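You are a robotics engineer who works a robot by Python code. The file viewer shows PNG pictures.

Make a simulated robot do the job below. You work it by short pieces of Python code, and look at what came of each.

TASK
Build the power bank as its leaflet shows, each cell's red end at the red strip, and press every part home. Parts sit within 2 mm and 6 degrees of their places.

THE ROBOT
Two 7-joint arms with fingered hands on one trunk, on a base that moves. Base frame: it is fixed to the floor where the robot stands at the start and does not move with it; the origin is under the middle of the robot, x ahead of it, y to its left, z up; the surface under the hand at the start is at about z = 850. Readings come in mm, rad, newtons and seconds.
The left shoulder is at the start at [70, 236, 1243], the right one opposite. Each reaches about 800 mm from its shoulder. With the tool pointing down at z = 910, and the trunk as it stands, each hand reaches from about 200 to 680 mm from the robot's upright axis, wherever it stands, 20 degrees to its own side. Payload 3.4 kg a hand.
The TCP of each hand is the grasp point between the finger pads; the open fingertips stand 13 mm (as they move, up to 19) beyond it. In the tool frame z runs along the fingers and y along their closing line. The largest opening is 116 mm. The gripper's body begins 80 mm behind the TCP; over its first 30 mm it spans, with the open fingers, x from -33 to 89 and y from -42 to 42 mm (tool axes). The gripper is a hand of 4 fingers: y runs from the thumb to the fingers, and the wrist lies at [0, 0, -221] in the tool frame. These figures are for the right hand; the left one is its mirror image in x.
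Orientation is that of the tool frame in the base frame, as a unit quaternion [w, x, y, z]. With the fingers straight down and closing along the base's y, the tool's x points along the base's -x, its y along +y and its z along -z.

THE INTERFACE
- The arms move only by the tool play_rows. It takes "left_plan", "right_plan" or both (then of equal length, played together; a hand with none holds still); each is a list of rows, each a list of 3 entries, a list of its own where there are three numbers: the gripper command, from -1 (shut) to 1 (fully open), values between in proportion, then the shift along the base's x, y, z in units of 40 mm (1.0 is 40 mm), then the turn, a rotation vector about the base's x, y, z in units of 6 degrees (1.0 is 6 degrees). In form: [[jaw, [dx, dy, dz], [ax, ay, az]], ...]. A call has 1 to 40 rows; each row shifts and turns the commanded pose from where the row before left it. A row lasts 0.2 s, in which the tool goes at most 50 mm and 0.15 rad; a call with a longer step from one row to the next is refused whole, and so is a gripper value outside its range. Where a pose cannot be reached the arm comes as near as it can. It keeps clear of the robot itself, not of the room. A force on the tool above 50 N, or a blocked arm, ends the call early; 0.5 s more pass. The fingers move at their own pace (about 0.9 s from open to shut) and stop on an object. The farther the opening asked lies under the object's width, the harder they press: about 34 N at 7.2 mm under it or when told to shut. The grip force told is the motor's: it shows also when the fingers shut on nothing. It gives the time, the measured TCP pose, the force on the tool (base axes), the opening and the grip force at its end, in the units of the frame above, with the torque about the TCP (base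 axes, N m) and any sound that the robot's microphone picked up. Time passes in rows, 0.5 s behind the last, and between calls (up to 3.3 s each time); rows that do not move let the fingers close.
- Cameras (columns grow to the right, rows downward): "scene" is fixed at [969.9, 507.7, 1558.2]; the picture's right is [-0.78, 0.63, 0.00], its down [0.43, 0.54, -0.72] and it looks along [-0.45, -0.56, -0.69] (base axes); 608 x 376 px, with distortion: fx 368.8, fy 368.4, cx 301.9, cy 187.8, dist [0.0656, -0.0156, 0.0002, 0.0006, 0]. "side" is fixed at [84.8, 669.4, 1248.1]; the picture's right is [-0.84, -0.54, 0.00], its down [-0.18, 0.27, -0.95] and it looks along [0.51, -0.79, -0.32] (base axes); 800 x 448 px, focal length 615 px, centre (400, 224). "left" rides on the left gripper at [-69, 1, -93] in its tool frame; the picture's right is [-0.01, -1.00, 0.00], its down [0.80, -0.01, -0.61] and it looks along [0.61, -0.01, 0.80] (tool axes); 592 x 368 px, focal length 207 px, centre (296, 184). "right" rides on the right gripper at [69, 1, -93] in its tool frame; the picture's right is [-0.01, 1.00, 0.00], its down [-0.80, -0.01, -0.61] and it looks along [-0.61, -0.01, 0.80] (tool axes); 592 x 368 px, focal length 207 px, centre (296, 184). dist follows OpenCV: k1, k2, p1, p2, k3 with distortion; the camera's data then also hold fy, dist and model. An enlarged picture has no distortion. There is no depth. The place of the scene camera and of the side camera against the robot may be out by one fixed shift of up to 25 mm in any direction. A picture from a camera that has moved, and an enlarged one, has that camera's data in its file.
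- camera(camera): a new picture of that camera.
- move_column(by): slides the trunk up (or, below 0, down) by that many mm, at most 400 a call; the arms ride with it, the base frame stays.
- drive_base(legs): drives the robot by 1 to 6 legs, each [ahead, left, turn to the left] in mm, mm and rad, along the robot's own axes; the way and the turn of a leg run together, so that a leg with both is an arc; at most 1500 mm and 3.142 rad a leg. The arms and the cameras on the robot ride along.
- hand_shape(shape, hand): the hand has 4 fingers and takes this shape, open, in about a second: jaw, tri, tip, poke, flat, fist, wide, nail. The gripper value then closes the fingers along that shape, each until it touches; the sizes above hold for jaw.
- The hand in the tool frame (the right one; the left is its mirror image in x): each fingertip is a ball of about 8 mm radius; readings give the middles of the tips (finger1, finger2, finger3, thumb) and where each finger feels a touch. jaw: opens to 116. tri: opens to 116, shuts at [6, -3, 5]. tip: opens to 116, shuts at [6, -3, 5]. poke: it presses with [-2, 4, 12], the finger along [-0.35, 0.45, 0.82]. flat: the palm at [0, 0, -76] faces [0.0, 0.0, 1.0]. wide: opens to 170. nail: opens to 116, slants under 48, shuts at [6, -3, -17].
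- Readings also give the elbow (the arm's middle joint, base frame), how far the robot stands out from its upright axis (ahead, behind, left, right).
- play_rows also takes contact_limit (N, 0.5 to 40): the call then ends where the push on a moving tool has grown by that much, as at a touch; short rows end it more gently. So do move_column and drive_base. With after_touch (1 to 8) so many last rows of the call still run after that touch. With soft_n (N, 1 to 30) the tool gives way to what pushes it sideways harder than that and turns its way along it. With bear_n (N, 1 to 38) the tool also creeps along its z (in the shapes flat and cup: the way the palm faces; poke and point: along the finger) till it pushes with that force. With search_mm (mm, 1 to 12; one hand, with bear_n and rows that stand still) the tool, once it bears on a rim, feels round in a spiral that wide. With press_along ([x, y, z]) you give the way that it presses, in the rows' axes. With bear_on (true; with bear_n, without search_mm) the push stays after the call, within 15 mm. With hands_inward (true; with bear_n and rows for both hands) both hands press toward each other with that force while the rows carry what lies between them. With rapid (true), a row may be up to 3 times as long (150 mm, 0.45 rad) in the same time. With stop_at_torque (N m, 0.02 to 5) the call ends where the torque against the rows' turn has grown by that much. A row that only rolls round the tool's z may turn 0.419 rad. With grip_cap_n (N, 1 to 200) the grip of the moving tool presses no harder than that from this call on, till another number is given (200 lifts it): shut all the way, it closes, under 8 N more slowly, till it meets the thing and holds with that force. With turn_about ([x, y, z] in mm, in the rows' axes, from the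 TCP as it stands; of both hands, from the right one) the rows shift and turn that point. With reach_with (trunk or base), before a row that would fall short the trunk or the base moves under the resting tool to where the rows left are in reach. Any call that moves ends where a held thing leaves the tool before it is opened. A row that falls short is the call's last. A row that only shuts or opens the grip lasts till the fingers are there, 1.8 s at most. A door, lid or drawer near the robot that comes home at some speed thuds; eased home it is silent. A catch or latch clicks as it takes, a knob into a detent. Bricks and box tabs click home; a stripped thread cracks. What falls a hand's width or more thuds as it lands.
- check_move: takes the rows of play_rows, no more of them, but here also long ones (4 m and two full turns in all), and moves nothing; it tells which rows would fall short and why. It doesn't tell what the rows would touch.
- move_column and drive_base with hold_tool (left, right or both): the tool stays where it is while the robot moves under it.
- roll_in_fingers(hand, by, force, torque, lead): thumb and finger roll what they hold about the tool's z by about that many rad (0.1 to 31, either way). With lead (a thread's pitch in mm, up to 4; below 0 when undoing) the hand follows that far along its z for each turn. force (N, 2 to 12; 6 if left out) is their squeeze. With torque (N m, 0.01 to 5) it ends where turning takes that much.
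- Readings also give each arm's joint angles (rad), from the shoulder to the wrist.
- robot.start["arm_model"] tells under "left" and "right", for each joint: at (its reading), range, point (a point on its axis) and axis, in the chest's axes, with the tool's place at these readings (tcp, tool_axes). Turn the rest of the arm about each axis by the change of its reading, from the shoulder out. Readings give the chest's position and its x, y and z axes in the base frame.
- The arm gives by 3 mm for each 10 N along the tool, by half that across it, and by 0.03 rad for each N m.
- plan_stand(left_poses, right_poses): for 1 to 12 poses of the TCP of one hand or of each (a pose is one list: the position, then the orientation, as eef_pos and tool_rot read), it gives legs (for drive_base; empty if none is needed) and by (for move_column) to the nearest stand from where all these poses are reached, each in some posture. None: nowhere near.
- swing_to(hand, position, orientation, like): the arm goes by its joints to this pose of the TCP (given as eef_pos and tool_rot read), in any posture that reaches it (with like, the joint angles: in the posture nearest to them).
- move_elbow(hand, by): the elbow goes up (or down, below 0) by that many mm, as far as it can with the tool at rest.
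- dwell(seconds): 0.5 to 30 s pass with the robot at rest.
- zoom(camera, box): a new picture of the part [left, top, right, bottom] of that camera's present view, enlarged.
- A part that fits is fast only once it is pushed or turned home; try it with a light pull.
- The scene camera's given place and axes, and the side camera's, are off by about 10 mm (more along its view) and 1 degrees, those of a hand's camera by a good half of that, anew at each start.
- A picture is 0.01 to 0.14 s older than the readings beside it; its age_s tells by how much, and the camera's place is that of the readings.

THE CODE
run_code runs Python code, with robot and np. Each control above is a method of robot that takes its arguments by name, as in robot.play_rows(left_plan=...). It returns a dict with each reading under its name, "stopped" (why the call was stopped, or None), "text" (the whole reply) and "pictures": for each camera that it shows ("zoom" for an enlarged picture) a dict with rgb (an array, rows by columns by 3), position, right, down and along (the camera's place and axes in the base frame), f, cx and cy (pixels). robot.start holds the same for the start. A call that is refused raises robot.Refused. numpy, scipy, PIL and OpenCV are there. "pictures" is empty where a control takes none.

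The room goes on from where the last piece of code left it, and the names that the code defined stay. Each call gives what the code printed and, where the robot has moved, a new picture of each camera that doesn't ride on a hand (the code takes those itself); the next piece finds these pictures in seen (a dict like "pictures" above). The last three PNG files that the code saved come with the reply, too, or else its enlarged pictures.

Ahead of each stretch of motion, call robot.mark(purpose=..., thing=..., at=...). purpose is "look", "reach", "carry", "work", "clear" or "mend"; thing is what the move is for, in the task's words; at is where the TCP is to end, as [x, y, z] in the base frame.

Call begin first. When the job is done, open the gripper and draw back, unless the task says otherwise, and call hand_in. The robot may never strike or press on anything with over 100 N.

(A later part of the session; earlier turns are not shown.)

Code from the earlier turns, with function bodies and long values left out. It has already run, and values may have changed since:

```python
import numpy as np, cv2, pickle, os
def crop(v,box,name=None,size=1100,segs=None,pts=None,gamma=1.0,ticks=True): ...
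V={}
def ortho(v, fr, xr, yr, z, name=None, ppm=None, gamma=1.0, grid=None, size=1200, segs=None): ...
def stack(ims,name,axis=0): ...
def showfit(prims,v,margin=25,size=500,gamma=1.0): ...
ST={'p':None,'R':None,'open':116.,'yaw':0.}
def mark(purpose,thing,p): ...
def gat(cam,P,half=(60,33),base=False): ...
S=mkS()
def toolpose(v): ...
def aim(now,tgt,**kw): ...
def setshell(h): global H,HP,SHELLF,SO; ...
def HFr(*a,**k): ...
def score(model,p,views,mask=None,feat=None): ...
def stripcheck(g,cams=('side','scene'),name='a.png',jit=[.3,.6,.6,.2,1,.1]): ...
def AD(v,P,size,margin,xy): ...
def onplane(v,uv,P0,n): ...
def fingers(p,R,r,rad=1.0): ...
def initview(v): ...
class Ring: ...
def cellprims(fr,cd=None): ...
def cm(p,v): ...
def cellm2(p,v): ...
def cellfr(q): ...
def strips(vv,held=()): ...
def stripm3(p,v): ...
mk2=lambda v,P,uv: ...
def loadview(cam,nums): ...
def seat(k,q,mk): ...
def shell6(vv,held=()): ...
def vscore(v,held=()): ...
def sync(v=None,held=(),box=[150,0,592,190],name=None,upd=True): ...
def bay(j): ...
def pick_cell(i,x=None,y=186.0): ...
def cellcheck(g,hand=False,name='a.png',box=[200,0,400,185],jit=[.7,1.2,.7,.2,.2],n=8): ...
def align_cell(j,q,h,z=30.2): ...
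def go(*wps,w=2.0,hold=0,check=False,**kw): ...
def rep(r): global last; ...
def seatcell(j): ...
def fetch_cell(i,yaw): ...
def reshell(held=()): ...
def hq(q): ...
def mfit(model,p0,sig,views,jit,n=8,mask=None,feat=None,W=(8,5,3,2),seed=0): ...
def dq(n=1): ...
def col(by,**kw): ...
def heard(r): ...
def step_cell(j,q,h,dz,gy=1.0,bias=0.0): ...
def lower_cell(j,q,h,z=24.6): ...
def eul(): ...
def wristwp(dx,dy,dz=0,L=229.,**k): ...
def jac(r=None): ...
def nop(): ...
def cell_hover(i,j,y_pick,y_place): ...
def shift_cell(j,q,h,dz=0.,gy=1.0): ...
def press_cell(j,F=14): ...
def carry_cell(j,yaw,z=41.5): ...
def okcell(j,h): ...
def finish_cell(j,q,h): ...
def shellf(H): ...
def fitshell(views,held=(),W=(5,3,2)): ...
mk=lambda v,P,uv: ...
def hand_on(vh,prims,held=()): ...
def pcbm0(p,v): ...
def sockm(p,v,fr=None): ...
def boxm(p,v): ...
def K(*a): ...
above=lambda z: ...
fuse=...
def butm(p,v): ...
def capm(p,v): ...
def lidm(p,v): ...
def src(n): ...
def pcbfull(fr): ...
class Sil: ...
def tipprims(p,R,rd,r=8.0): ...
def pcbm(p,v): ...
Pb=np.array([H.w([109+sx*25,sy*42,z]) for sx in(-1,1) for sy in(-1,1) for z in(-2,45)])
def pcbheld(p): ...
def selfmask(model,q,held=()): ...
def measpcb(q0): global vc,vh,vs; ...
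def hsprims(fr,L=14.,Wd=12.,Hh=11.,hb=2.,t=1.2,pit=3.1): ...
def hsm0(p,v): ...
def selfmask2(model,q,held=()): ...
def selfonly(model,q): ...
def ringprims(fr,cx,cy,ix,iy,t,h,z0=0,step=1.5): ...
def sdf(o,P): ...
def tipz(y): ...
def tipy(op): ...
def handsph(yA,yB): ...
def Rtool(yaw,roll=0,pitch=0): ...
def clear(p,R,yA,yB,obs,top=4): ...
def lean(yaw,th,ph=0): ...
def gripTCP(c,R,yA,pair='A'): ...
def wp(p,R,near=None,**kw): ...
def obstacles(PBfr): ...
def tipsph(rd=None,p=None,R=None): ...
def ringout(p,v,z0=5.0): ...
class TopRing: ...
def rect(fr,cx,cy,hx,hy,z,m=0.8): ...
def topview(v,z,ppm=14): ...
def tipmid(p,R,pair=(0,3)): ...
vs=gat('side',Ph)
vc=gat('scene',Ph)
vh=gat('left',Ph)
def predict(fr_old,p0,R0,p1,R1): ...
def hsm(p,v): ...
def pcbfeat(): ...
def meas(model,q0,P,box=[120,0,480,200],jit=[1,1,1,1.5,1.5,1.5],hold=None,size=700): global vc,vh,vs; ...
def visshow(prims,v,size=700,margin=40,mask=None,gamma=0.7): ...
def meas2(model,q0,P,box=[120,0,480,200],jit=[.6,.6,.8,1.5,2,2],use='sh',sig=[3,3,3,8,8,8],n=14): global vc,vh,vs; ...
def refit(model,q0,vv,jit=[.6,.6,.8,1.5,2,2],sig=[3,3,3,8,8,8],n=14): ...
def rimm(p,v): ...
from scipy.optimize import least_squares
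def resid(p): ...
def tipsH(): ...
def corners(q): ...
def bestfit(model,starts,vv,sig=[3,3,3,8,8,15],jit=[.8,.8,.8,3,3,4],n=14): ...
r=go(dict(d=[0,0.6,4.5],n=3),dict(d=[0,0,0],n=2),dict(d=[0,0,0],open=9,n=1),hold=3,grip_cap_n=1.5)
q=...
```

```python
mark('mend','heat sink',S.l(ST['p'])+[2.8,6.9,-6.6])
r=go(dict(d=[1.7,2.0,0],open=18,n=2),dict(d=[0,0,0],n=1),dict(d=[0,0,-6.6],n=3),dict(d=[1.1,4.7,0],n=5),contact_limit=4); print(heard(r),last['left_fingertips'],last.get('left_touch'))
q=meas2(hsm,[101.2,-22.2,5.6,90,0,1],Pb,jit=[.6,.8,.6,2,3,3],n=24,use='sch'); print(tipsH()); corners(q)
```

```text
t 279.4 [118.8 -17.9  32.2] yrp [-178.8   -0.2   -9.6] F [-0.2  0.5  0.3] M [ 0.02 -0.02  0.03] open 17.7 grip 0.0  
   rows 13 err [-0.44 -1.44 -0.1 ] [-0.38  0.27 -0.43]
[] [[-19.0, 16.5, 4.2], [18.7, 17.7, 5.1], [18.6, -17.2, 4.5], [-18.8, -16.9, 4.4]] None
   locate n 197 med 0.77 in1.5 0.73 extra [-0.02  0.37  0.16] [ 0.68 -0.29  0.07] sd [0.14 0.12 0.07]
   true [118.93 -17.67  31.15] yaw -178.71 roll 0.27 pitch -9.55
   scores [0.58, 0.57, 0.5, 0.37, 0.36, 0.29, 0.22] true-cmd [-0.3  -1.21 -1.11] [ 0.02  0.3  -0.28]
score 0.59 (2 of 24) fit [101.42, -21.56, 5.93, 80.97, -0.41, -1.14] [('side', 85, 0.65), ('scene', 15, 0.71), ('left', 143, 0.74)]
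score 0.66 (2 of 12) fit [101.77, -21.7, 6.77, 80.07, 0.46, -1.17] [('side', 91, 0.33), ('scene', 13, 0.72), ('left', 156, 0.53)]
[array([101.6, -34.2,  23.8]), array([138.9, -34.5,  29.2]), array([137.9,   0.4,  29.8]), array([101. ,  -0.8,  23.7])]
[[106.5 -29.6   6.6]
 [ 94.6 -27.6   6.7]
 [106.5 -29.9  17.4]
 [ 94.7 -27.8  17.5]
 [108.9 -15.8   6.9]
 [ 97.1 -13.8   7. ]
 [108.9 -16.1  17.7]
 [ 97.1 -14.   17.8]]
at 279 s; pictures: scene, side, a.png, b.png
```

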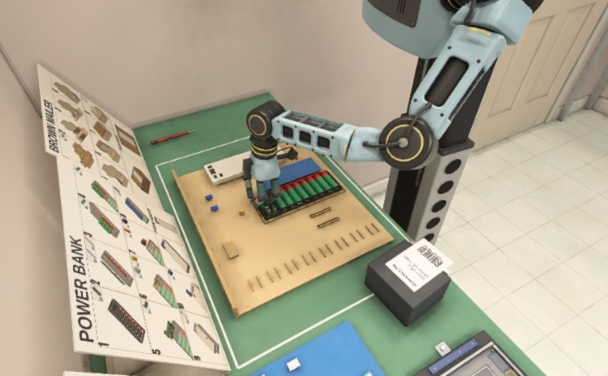

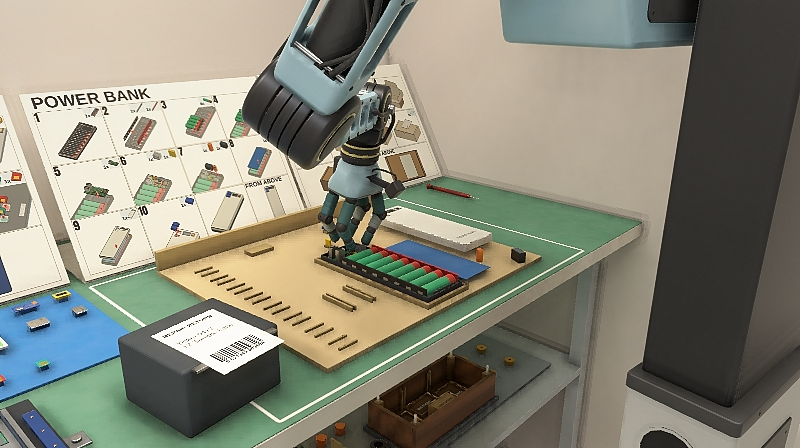

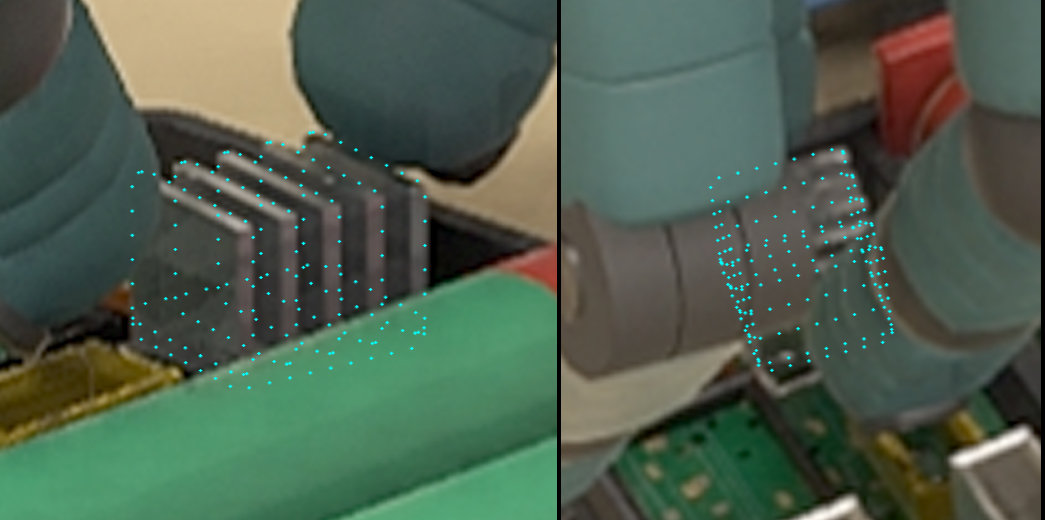

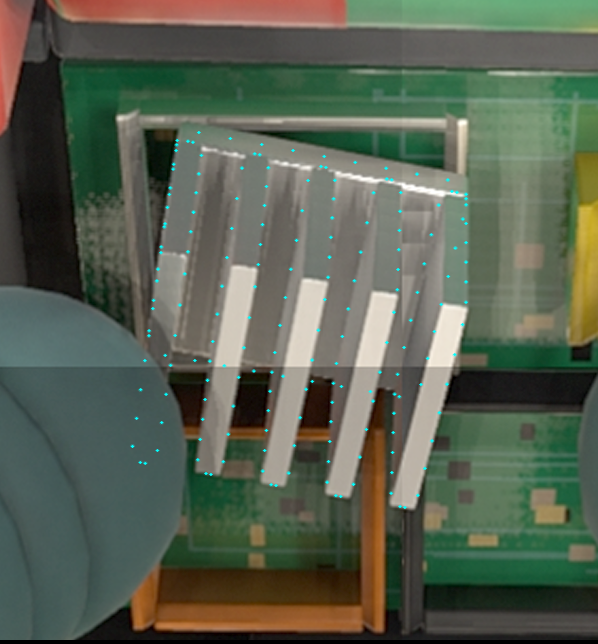

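```python
def tipaim(target_H,Rn,yA=None,pair=(0,3),loc=None):
    """commanded pose that puts the mid of a finger pair at target (H frame), using the last hand-camera fix"""
    pt,Rt=toolpose(vh); loc=np.array([-18.8,0,4.2]) if loc is None else np.array(loc)
    dR=Rn@ST['R'].T; mid=pt+Rt@loc
    return H.w(target_H)+dR@(ST['p']-mid)
Rn=lean(181.6,5.5)
p1=tipaim([101.8,-22.2,23.6],Rn); p2=tipaim([101.8,-22.2,21.7],Rn)
mark('mend','heat sink',S.l(p2))
r=go(wp(p1,Rn,n=3),wp(p2,Rn,n=2),contact_limit=3); print(heard(r),last['left_fingertips'],last.get('left_touch'))
q=meas2(hsm,q,Pb,jit=[.3,.3,.3,1,1,1],n=10,use='sch'); print(tipsH())
```

```text
t 281.0 [119.8 -22.1  28.3] yrp [-178.7   -0.3   -5.4] F [ 0.6 -0.   0.2] M [ 0.02  0.02 -0.01] open 17.7 grip 0.2  
   rows 7 err [-0.44 -1.13 -0.41] [-0.42  0.06 -0.3 ]
[] [[-19.0, 16.5, 4.2], [18.7, 17.7, 5.1], [18.6, -17.2, 4.5], [-18.8, -16.9, 4.4]] None
   locate n 210 med 0.77 in1.5 0.77 extra [-0.04  0.47  0.39] [-0.   -1.27  0.53] sd [0.14 0.12 0.07]
   true [120.05 -21.96  27.99] yaw -178.61 roll 0.18 pitch -5.52
   scores [0.6, 0.6, 0.59, 0.59, 0.47, 0.47, 0.22] true-cmd [-0.17 -1.   -0.67] [ 0.05 -0.02 -0.2 ]
score 0.70 (10 of 10) fit [101.84, -21.75, 6.69, 81.21, -0.16, -0.68] [('side', 78, 0.23), ('scene', 23, 0.28), ('left', 170, 0.45)]
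score 0.71 (5 of 5) fit [101.91, -21.75, 6.69, 81.15, -0.64, -0.75] [('side', 76, 0.25), ('scene', 24, 0.28), ('left', 170, 0.43)]
[array([102.3, -38.5,  22. ]), array([139.9, -38.8,  24.7]), array([138.9,  -3.9,  25.3]), array([101.7,  -5.1,  21.8])]
at 281 s; pictures: scene, side, a.png, b.png
```

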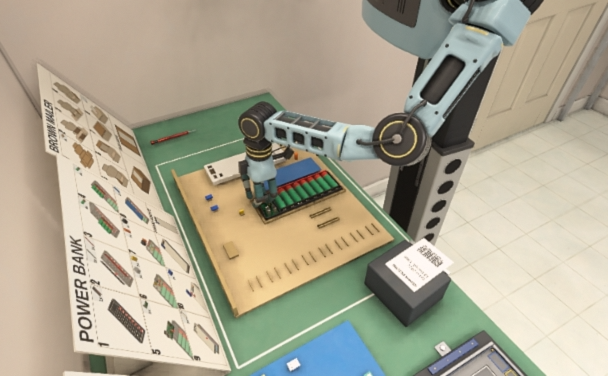

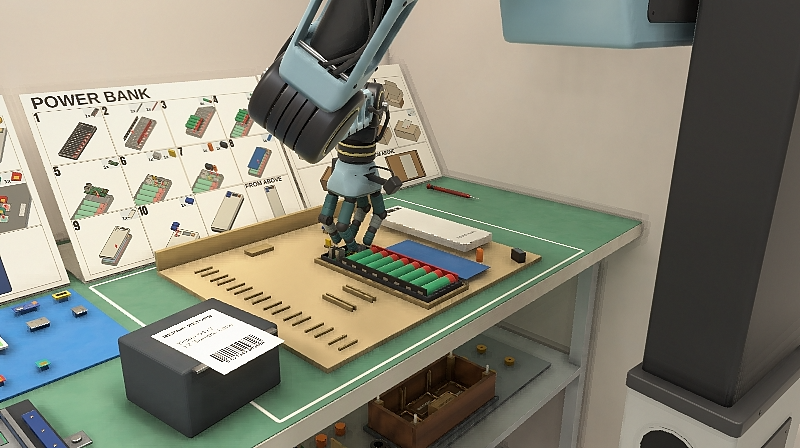

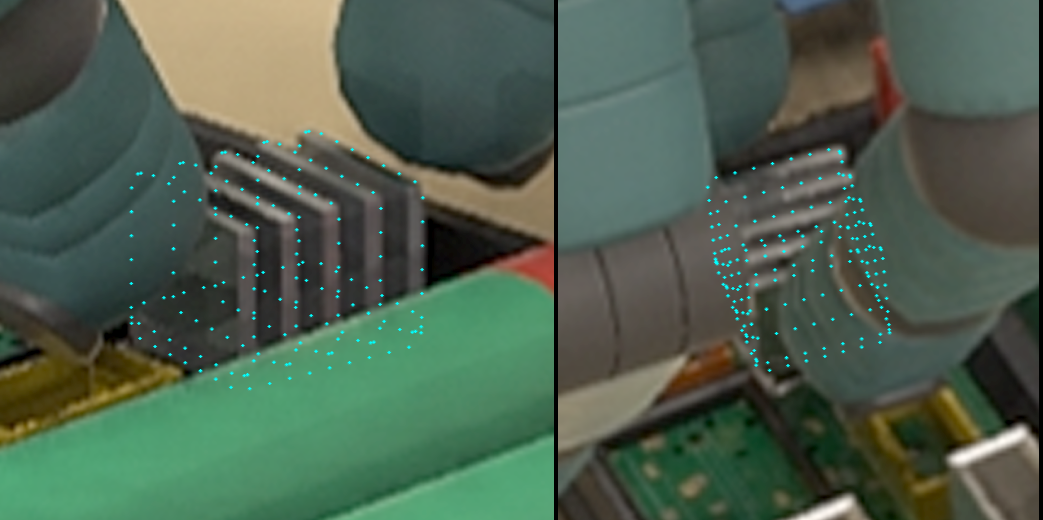

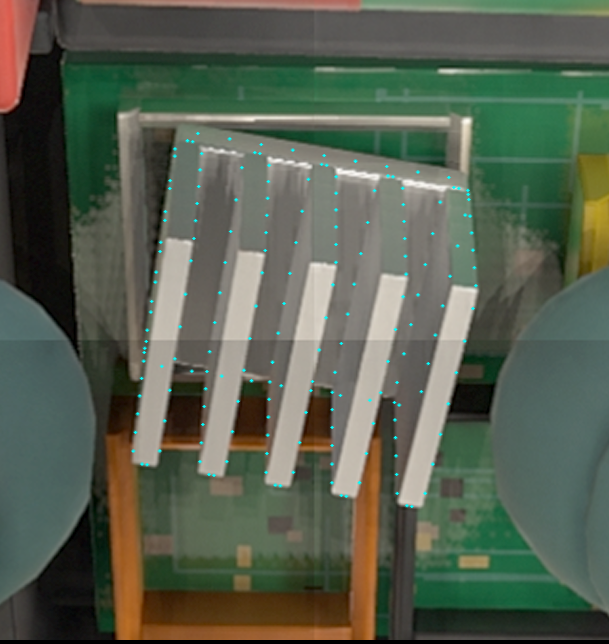

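```python
r=go(dict(d=[0,0,0],open=8,n=3),hold=2,grip_cap_n=2); print(heard(r),last['left_fingertips'],last.get('left_touch'))
q=meas2(hsm,q,Pb,jit=[.4,.4,.4,2,2,2],n=14,use='sch'); print(tipsH())
```

```text
t 283.0 [119.8 -22.2  28.4] yrp [-178.7   -0.4   -5.6] F [-0.  -0.1  0.2] M [-0.02  0.03  0.  ] open 11.7 grip 2.0  
   rows 7 err [-0.42 -1.23 -0.31] [-0.53 -0.07 -0.31]
[] [[-19.7, 12.4, 4.3], [19.0, 10.1, 4.0], [18.6, -10.6, 2.4], [-19.1, -12.3, 4.0]] [[-17.4, 7.2, 9.5], None, None, [-20.1, -7.1, 7.6]]
   locate n 206 med 0.79 in1.5 0.75 extra [-0.06  0.49  0.38] [-0.03 -1.29  0.66] sd [0.13 0.11 0.07]
   true [120.21 -21.98  28.06] yaw -178.60 roll 0.18 pitch -5.58
   scores [0.59, 0.59, 0.58, 0.58, 0.47, 0.46, 0.23] true-cmd [-0.01 -1.02 -0.6 ] [ 0.04 -0.08 -0.19]
score 0.62 (3 of 14) fit [100.97, -21.6, 5.96, 84.59, 5.07, -1.65] [('side', 53, 0.62), ('scene', 15, 0.86), ('left', 101, 0.55)]
score 0.60 (7 of 7) fit [100.83, -21.44, 6.01, 84.84, 6.65, -2.45] [('side', 61, 0.77), ('scene', 21, 0.97), ('left', 128, 0.51)]
[array([101.6, -34.4,  21.9]), array([140. , -31.2,  25.9]), array([139. , -10.5,  27.5]), array([101.6,  -9.7,  22.2])]
at 283 s; pictures: scene, side, a.png, b.png
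```

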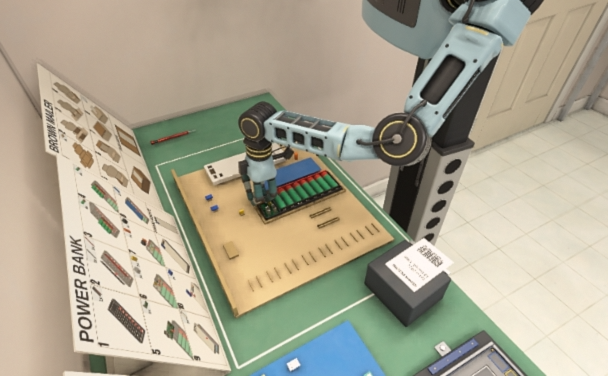

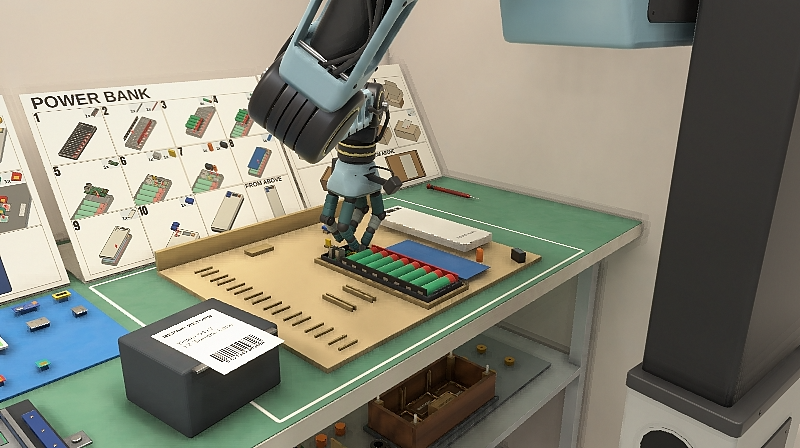

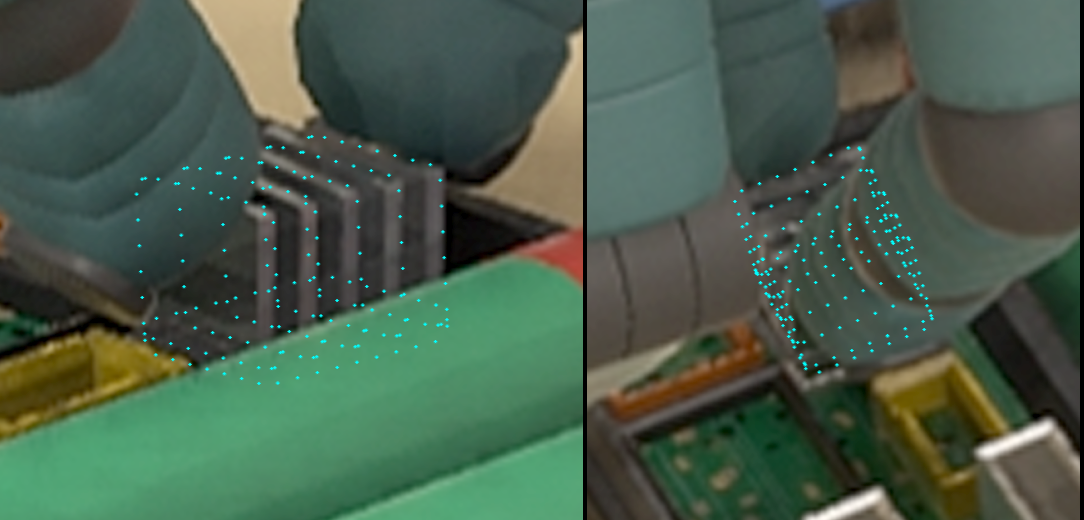

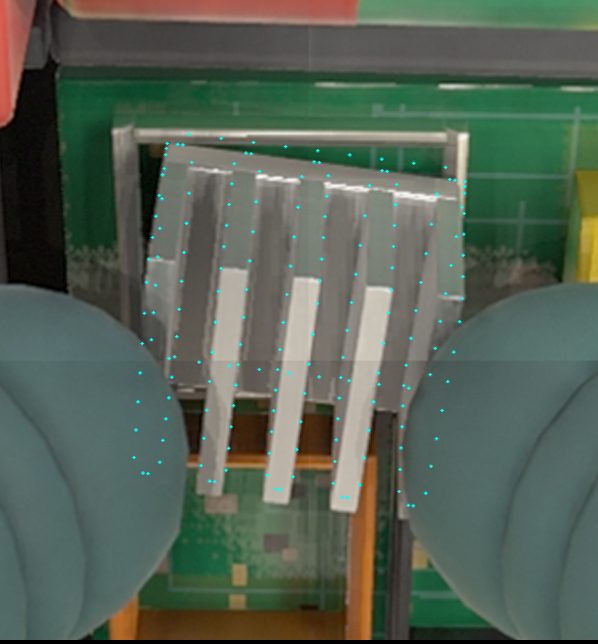

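```python
q=bestfit(hsm,[[102.2,-21.8,6.8,84,-1,-1],[102.5,-21.8,6.7,84,-2,0],[102,-21.8,7,84.5,0,-1]],[vs,vc,vh],jit=[.4,.4,.4,1.5,2,2]); corners(q)
```

```text
score 0.59 (10 of 14) fit [101.54, -21.59, 6.28, 84.71, 2.52, -2.11] [('side', 58, 0.6), ('scene', 20, 0.6), ('left', 119, 0.69)]
score 0.60 (4 of 14) fit [101.54, -21.57, 6.28, 84.76, 2.56, -2.21] [('side', 57, 0.61), ('scene', 17, 0.62), ('left', 123, 0.63)]
score 0.59 (11 of 14) fit [101.55, -21.65, 6.37, 84.5, 1.78, -1.82] [('side', 54, 0.46), ('scene', 22, 0.78), ('left', 111, 0.58)]
score 0.60 (8 of 14) fit [100.94, -21.46, 6.05, 84.77, 5.14, -2.37] [('side', 61, 0.74), ('scene', 21, 1.02), ('left', 116, 0.49)]
score 0.60 (7 of 7) fit [100.83, -21.43, 5.96, 84.81, 6.98, -2.47] [('side', 59, 0.79), ('scene', 21, 0.96), ('left', 128, 0.51)]
[[106.1 -28.9   4.9]
 [ 94.3 -27.9   6.4]
 [107.4 -29.5  15.6]
 [ 95.5 -28.5  17.1]
 [107.4 -15.    5.5]
 [ 95.5 -14.    7. ]
 [108.7 -15.6  16.2]
 [ 96.8 -14.5  17.7]]
at 283 s; pictures: a.png, b.png
```

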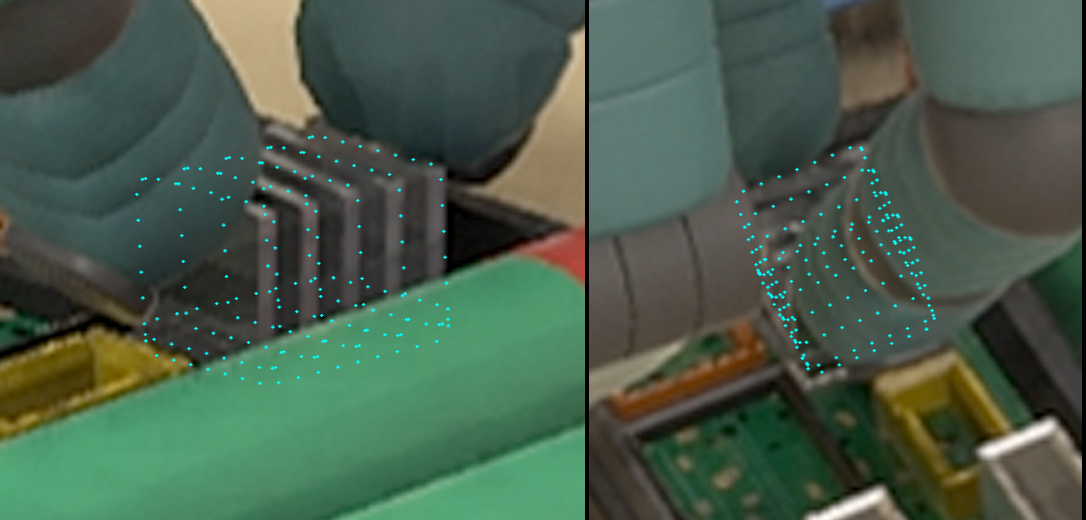

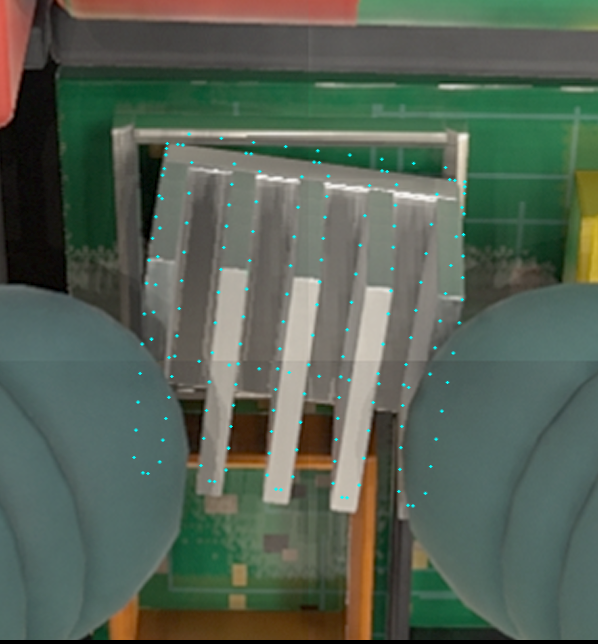

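```python
uvc=vh.proj(H.w([[102,-22,12]]))[0].round(); print(uvc); b1=[uvc[0]-120,uvc[1]-120,uvc[0]+120,uvc[1]+120]
uvc=vs.proj(H.w([[102,-22,12]]))[0].round(); b2=[uvc[0]-45,uvc[1]-45,uvc[0]+45,uvc[1]+45]; print(b1,b2)
i1=crop(vh,b1,'a.png',size=1200,gamma=0.7); i2=crop(vs,b2,'b.png',size=1125,gamma=0.6)
```

```text
[1762.  824.]
[np.float64(1642.0), np.float64(704.0), np.float64(1882.0), np.float64(944.0)] [np.float64(2118.0), np.float64(1447.0), np.float64(2208.0), np.float64(1537.0)]
at 283 s; pictures: a.png, b.png
```

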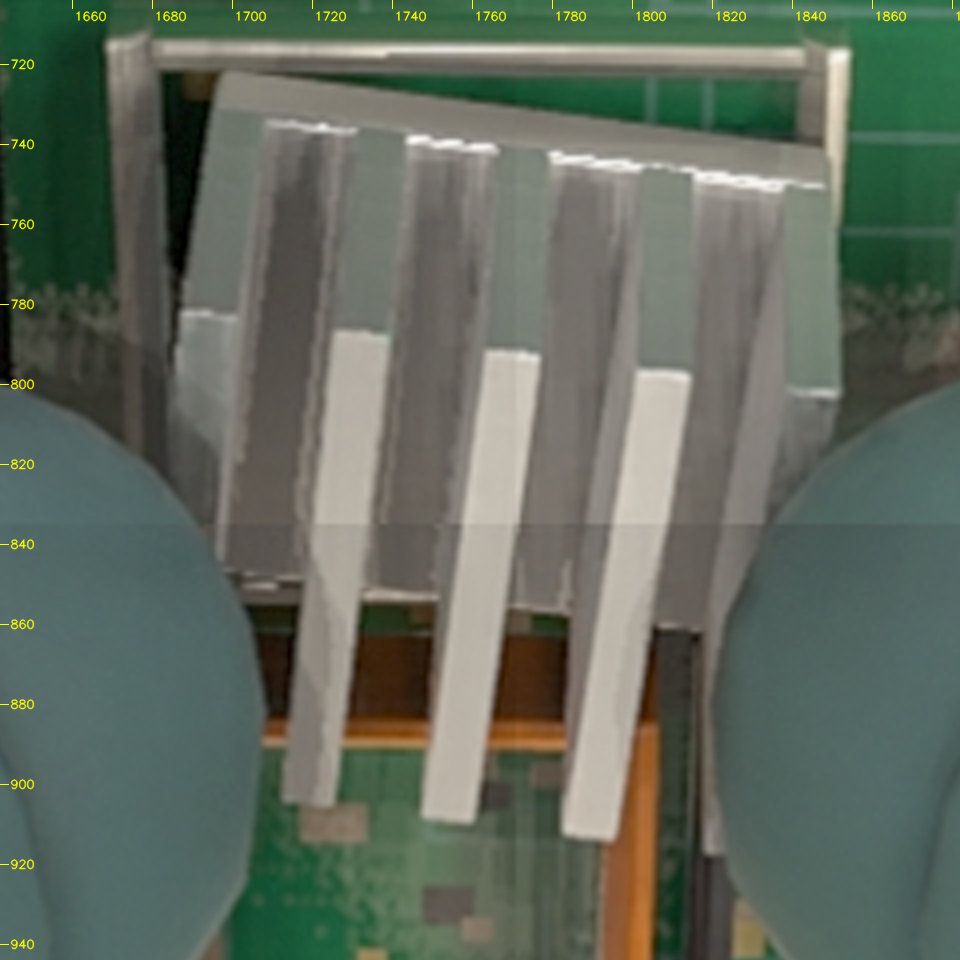

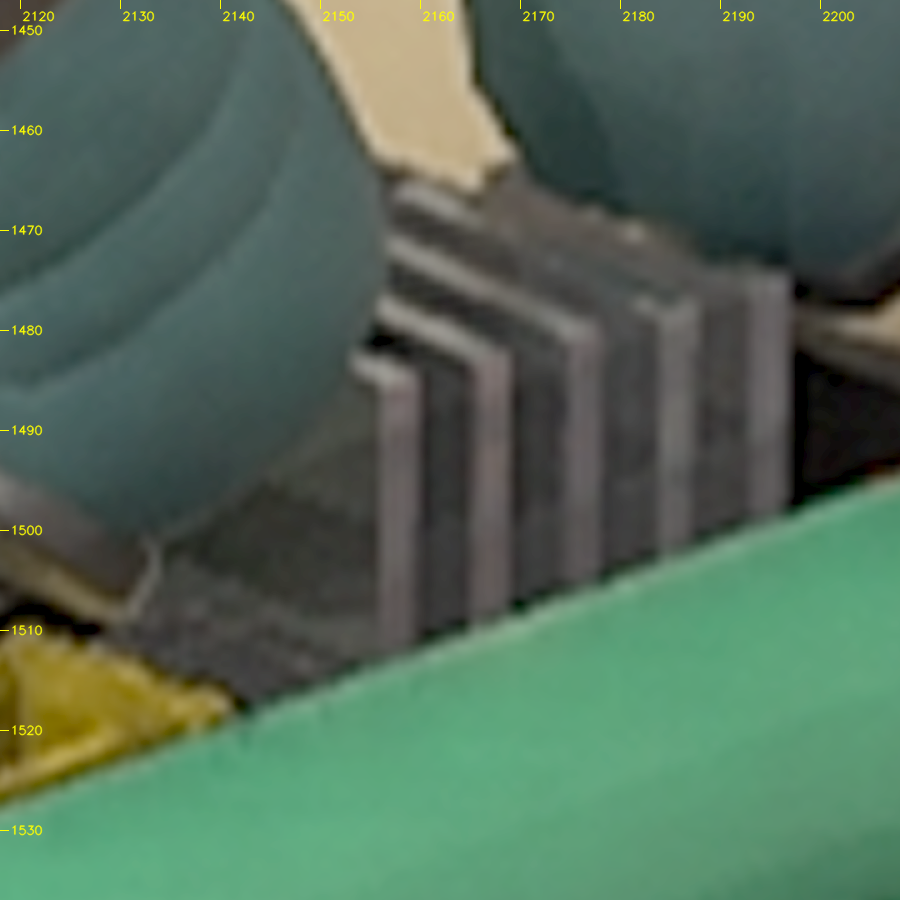

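```python
ph=[((-7,6,0),(222,70)),((7,6,0),(828,150)),((-7,6,10.8),(180,311)),((-5.8,6,10.8),(238,316)),((-3.8,6,10.8),(333,330)),((-2.6,6,10.8),(390,335)),((-.6,6,10.8),(483,349)),((.6,6,10.8),(540,354)),((2.6,6,10.8),(635,369)),((3.8,6,10.8),(691,373)),((7,6,10.8),(842,392)),((-3.8,-6,10.8),(282,801)),((-2.6,-6,10.8),(335,808)),((-.6,-6,10.8),(421,818)),((.6,-6,10.8),(475,825)),((2.6,-6,10.8),(562,835)),((3.8,-6,10.8),(616,842))]
ps=[((6.4,6,10.8),(398,378)),((3.2,6,10.8),(492,352)),((0,6,10.8),(585,328)),((-3.2,6,10.8),(677,303)),((-6.4,6,10.8),(769,278)),((-6.4,-6,10.8),(512,166))]
def resid(p):
    F=HFr(*p[:6]); r=[]
    for L,v,o,s in((ph,vh,(1642,704),4.),(ps,vs,(2118,1447),10.)):
        r.append((v.proj(F.w(np.array([a for a,b in L])))-(np.array([b for a,b in L])/s+o-0.5)).ravel())
    return np.concatenate(r)
s=least_squares(resid,[102,-22,6.8,84,0,0]); print(s.x,np.abs(s.fun).max(),np.abs(s.fun).mean()); q=s.x[:6]; corners(q)
stack([ortho(vh,H,(90,112),(-33,-11),6.8,ppm=30,grid=1,gamma=0.7)],'a.png')
```

```text
[101.75 -21.75   6.37  84.48  -0.03  -1.75] 1.4946916863596016 0.4630340816036096
[[107.1 -29.3   6.2]
 [ 95.1 -28.1   6.2]
 [107.  -29.6  17. ]
 [ 95.1 -28.5  16.9]
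 [108.4 -15.4   6.6]
 [ 96.5 -14.2   6.6]
 [108.4 -15.7  17.4]
 [ 96.4 -14.5  17.4]]
at 283 s; pictures: a.png
```

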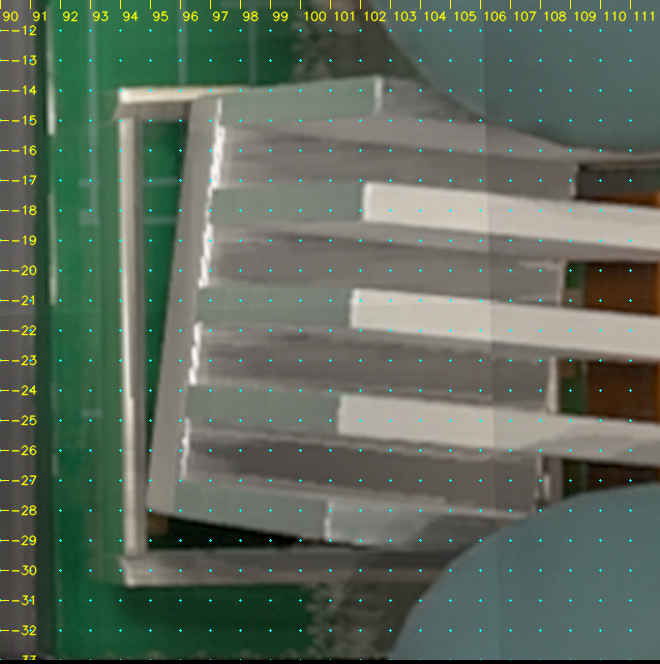

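```python
a=aim(HFr(q[0],q[1],q[2],q[3]),HFr(101.2,-22.15,q[2],91),n=3); print(a['p']-S.l(ST['p']))
mark('mend','heat sink',a['p'])
r=go(a,contact_limit=4); print(heard(r),last['left_fingertips'],last.get('left_touch'))
q=meas2(hsm,[101.25,-22.1,5.4,90,0,0],Pb,jit=[.4,.4,.5,2,2,2],n=20,use='sch'); print(tipsH()); corners(q)
```

```text
[-0.81  1.72  0.  ]
t 284.7 [119.8 -19.2  28.7] yrp [-172.1    0.3   -5.2] F [ 1.1 -0.1  1.4] M [-0.02  0.03 -0.01] open 11.6 grip 2.3  
   rows 5 err [ 0.39  0.09 -0.01] [-0.43  0.28 -0.27]
[] [[-19.7, 12.4, 4.3], [19.0, 10.1, 4.0], [20.1, -9.0, 3.2], [-19.1, -12.3, 4.0]] [[-19.0, 6.9, 8.0], None, None, [-20.3, -6.8, 8.3]]
   locate n 221 med 0.70 in1.5 0.71 extra [-0.05  0.33  0.22] [-0.97 -1.3   0.55] sd [0.13 0.09 0.05]
   true [118.55 -19.47  27.63] yaw -172.14 roll 0.55 pitch -5.32
   scores [0.59, 0.59, 0.58, 0.58, 0.4, 0.31, 0.25] true-cmd [-0.86 -0.23 -1.03] [-0.2   0.13 -0.24]
score 0.68 (2 of 20) fit [100.37, -21.48, 6.0, 91.76, 2.34, -1.16] [('side', 49, 0.6), ('scene', 12, 1.06), ('left', 107, 0.44)]
score 0.67 (7 of 10) fit [100.34, -21.46, 6.0, 91.84, 2.59, -1.24] [('side', 49, 0.56), ('scene', 11, 1.18), ('left', 136, 0.49)]
[array([101.5, -34. ,  21.6]), array([139.3, -26.4,  25.4]), array([137.7,  -7.4,  26.3]), array([98.7, -9.5, 21.8])]
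[[106.6 -28.3   5.6]
 [ 94.6 -28.7   6.1]
 [107.1 -28.5  16.4]
 [ 95.1 -28.9  16.9]
 [106.1 -14.3   5.9]
 [ 94.1 -14.7   6.4]
 [106.6 -14.5  16.7]
 [ 94.6 -14.9  17.2]]
at 285 s; pictures: scene, side, a.png, b.png
```

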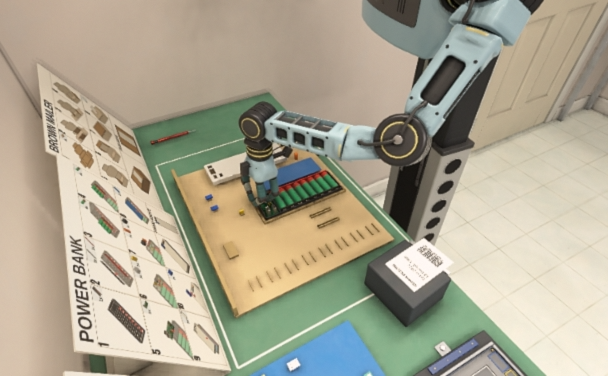

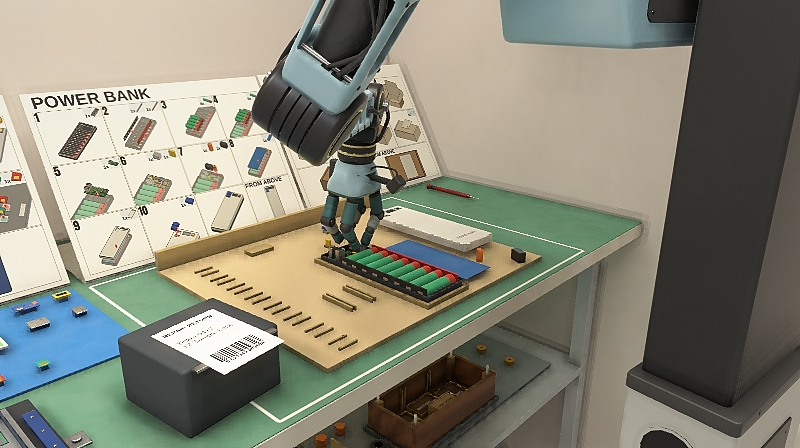

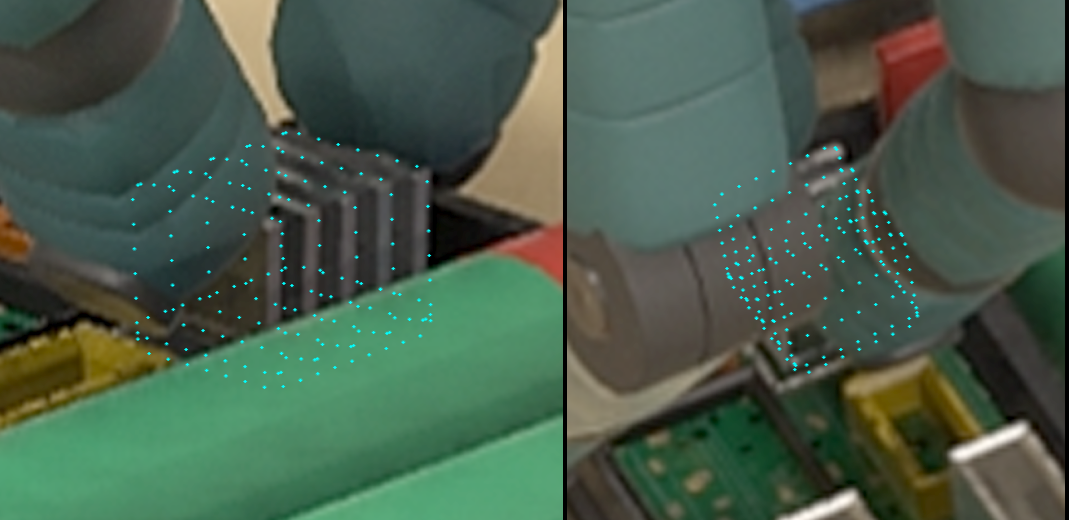

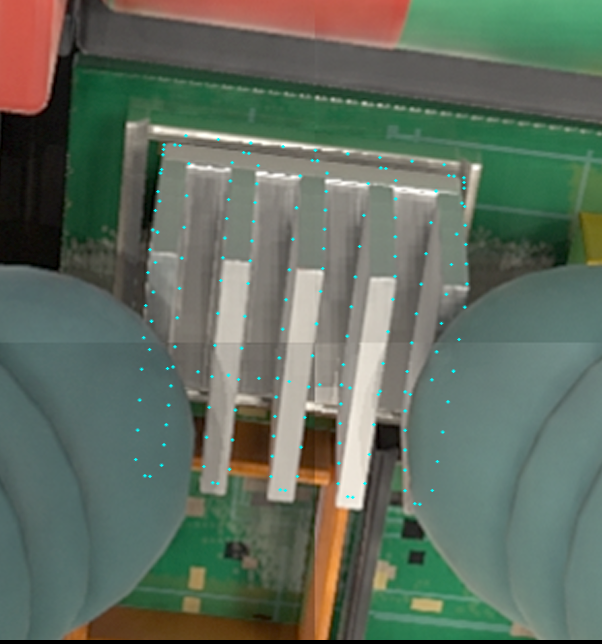

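```python
mark('mend','heat sink',S.l(ST['p'])+[0.8,-0.8,7.5])
r=go(dict(d=[0.7,-0.8,-0.4],n=2),dict(d=[0,0,0],n=1),dict(d=[0,0,0],open=17,n=2),dict(d=[0,0,0],n=1),dict(d=[0,0,8],n=2),dict(d=[0,0,0],n=1)); print(heard(r),last['left_fingertips'],last.get('left_touch'))
q=meas2(hsm,[101.25,-22.1,5.3,90,0,0],Pb,jit=[.4,.4,.5,2,2,2],n=20,use='sch'); print(tipsH()); corners(q)
```

```text
t 287.1 [120.5 -21.2  33.8] yrp [-172.1    0.3   -5.2] F [ 0.4 -0.2  0.6] M [ 0.   -0.01  0.02] open 17.0 grip 0.0  ['heard: snap']
   rows 11 err [ 0.43 -1.12 -2.51] [-0.43  0.28 -0.27]
['heard: snap'] [[-19.1, 16.3, 4.6], [19.3, 16.9, 4.3], [18.9, -14.6, 4.0], [-18.6, -15.5, 5.3]] None
   locate n 218 med 0.82 in1.5 0.69 extra [-0.1   0.28  0.16] [-0.05 -0.27 -0.64] sd [0.14 0.12 0.06]
   true [119.96 -20.65  33.64] yaw -172.19 roll 0.52 pitch -5.36
   scores [0.57, 0.57, 0.57, 0.57, 0.44, 0.44, 0.29] true-cmd [-0.15 -0.61 -2.63] [-0.23  0.09 -0.3 ]
score 0.65 (7 of 20) fit [101.82, -22.06, 5.43, 91.87, -1.72, -0.26] [('side', 76, 0.4), ('scene', 29, 1.41), ('left', 177, 0.46)]
score 0.66 (9 of 10) fit [101.81, -22.06, 5.42, 91.88, -1.71, -0.28] [('side', 76, 0.4), ('scene', 29, 1.48), ('left', 178, 0.54)]
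[array([104.1, -39. ,  27.3]), array([142. , -34.3,  31.2]), array([137.3,  -3.2,  31.4]), array([100.3,  -7.4,  26.6])]
[[108.  -28.9   5.6]
 [ 96.  -29.3   5.2]
 [107.7 -28.9  16.4]
 [ 95.7 -29.3  16. ]
 [107.6 -14.9   5.6]
 [ 95.6 -15.3   5.3]
 [107.3 -14.9  16.4]
 [ 95.3 -15.3  16.1]]
at 287 s; pictures: scene, side, a.png, b.png
```

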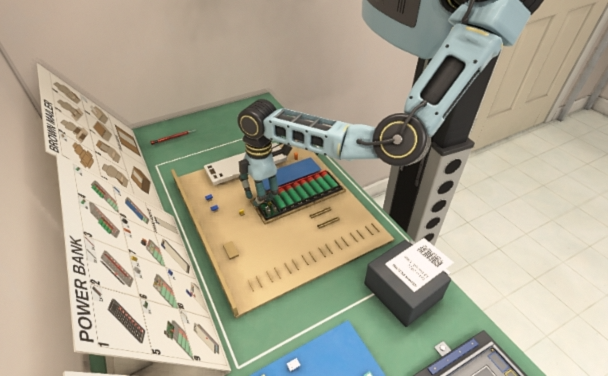

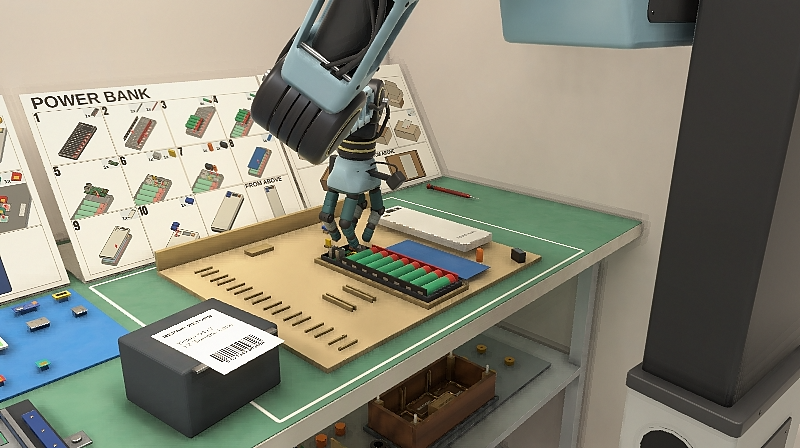

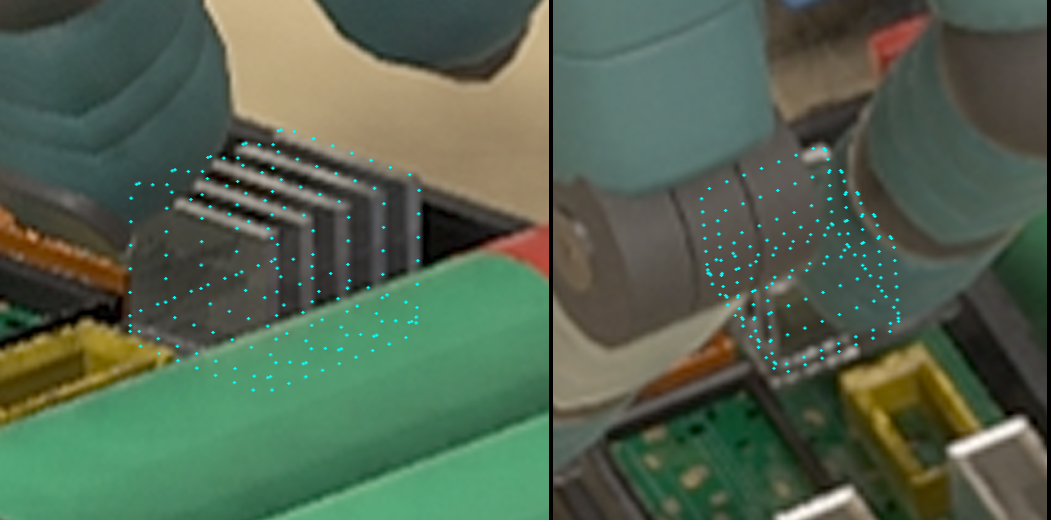

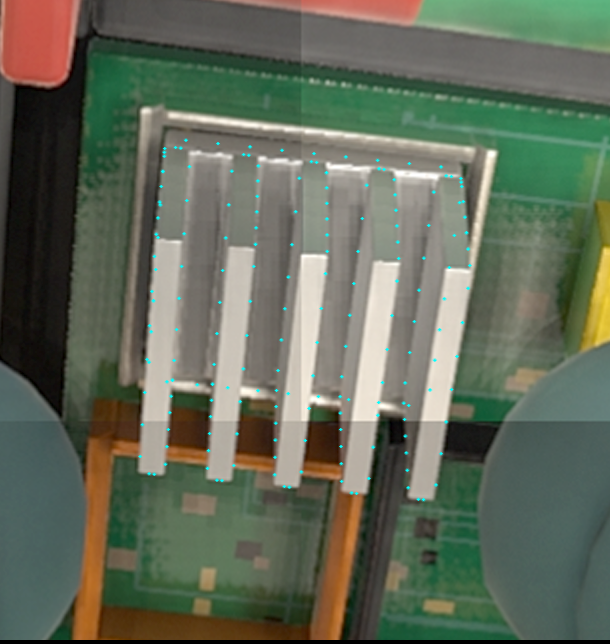

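```python
mark('work','heat sink',S.l(ST['p'])+[-0.6,1.2,-3])
r=go(dict(d=[-0.6,1.3,2.0],n=1),dict(d=[0,0,0],open=0,n=2),dict(d=[0,0,0],n=1),grip_cap_n=12); print(heard(r),last['left_fingertips'],last.get('left_touch'))
q=meas2(hsm,q,Pb,jit=[.2,.2,.2,1,1,1],n=6,use='sch'); print(tipsH())
```

```text
t 289.3 [119.3 -20.8  37.6] yrp [-172.1    0.3   -5.2] F [-0.  -0.1  0. ] M [-0.04  0.03  0.01] open 0.1 grip 11.8  
   rows 6 err [-0.25 -2.02 -0.71] [-0.43  0.28 -0.27]
[] [[-18.5, 6.8, 4.0], [18.8, 5.7, 4.2], [20.0, -5.5, 4.5], [-19.3, -5.0, 4.5]] None
   locate n 224 med 0.75 in1.5 0.73 extra [-0.05  0.38  0.34] [-1.33 -0.13  0.06] sd [0.14 0.09 0.06]
   true [119.33 -19.56  36.42] yaw -172.17 roll 0.73 pitch -5.25
   scores [0.58, 0.57, 0.57, 0.46, 0.44, 0.39, 0.36] true-cmd [-0.18 -0.81 -1.84] [-0.02  0.2  -0.25]
score 0.65 (1 of 6) fit [101.51, -21.97, 5.36, 92.1, 0.24, -0.61] [('side', 85, 0.22), ('scene', 71, 0.7), ('left', 115, 0.5)]
score 0.65 (2 of 3) fit [101.51, -21.98, 5.37, 92.01, 0.13, -0.59] [('side', 85, 0.21), ('scene', 74, 0.73), ('left', 115, 0.51)]
[array([102.7, -28.4,  30.7]), array([139.3, -22.2,  34. ]), array([139. , -10.9,  33.8]), array([100.3, -16.8,  30.2])]
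at 289 s; pictures: scene, side, a.png, b.png
```

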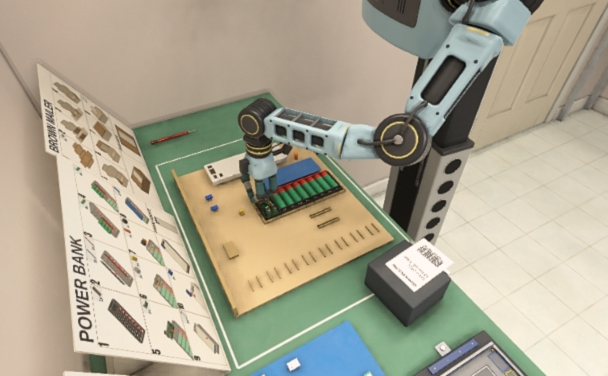

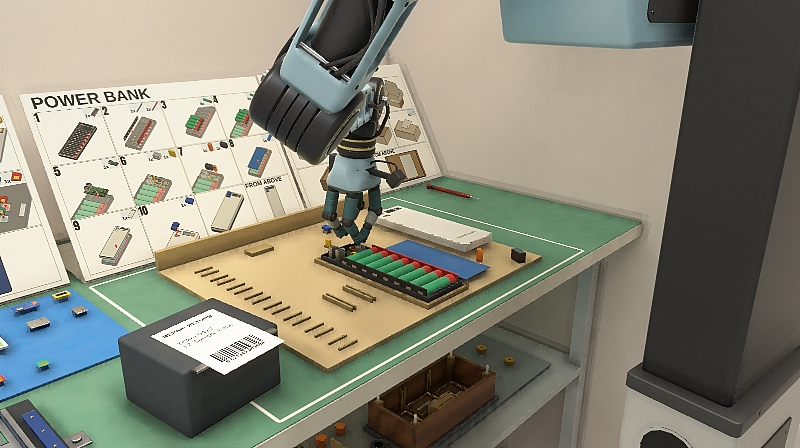

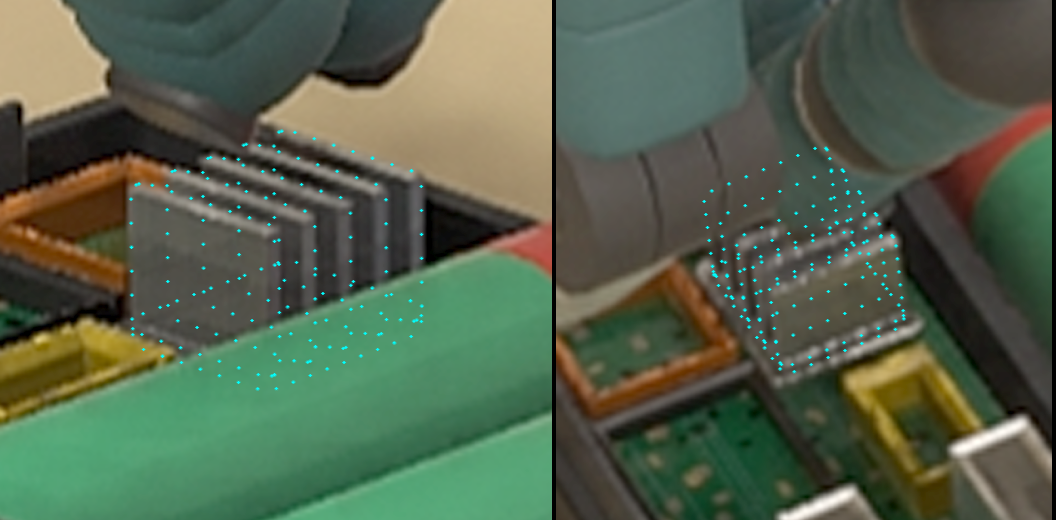

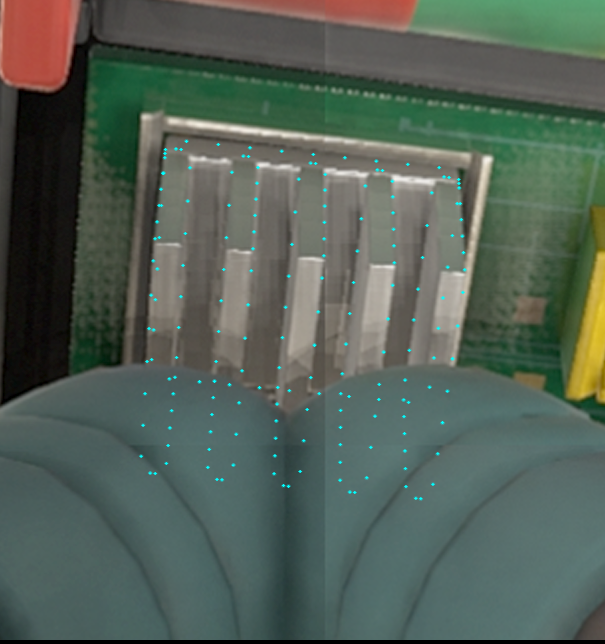

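```python
r=go(dict(d=[0,0.6,-3.5],n=2),dict(d=[0,0,-6],n=4),contact_limit=8); print(heard(r),last['left_fingertips'],last.get('left_touch'))
q=meas2(hsm,q,Pb,jit=[.2,.2,.2,1,1,1],n=6,use='sch'); print(tipsH()); hsq=q
print(fuse)
Pf=np.array([S.w([173.3+sx*12,-15+sy*10,z]) for sx in(-1,1) for sy in(-1,1) for z in(-3,13)])
v1=gat('side',Pf); v2=gat('scene',Pf); v3=gat('left',Pf); v3.extra=vh.extra.copy()
stack([showfit(boxm(fuse,None),v,size=420,margin=25) for v in (v1,v2,v3,V['scene0'])],'c.png',axis=1)
```

```text
t 291.6 [119.2 -18.5  33.4] yrp [-172.4    0.3   -5.2] F [-0.1  1.5  1.6] M [ 0.03  0.01 -0.02] open 0.1 grip 11.7 STOP stopped in row 8 (left hand): the force on the tool changed by as much as was asked; the c 
[] [[-18.5, 6.8, 4.0], [18.8, 5.7, 4.2], [20.0, -5.5, 4.5], [-19.3, -5.0, 4.5]] None
   locate n 219 med 0.59 in1.5 0.72 extra [0.04 0.3  0.19] [-0.06 -1.12  0.62] sd [0.11 0.12 0.07]
   true [119.91 -17.89  31.94] yaw -172.24 roll 0.61 pitch -5.04
   scores [0.6, 0.6, 0.49, 0.39, 0.36, 0.35, 0.32] true-cmd [ 0.4   0.26 -1.44] [-0.13  0.4  -0.34]
score 0.58 (6 of 6) fit [102.06, -22.04, 5.62, 91.7, -5.56, -0.63] [('side', 60, 0.38), ('scene', 40, 0.76), ('left', 91, 0.68)]
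score 0.58 (3 of 3) fit [102.06, -22.04, 5.62, 91.61, -5.61, -0.7] [('side', 59, 0.4), ('scene', 40, 0.64), ('left', 92, 0.66)]
[array([103.2, -26.7,  26.3]), array([139.9, -20.6,  29.4]), array([139.6,  -9.3,  29.2]), array([100.9, -15.1,  25.7])]
[173.3  -15.03  -0.27  10.72   3.73  13.61]
at 292 s; pictures: scene, side, a.png, b.png, c.png
```

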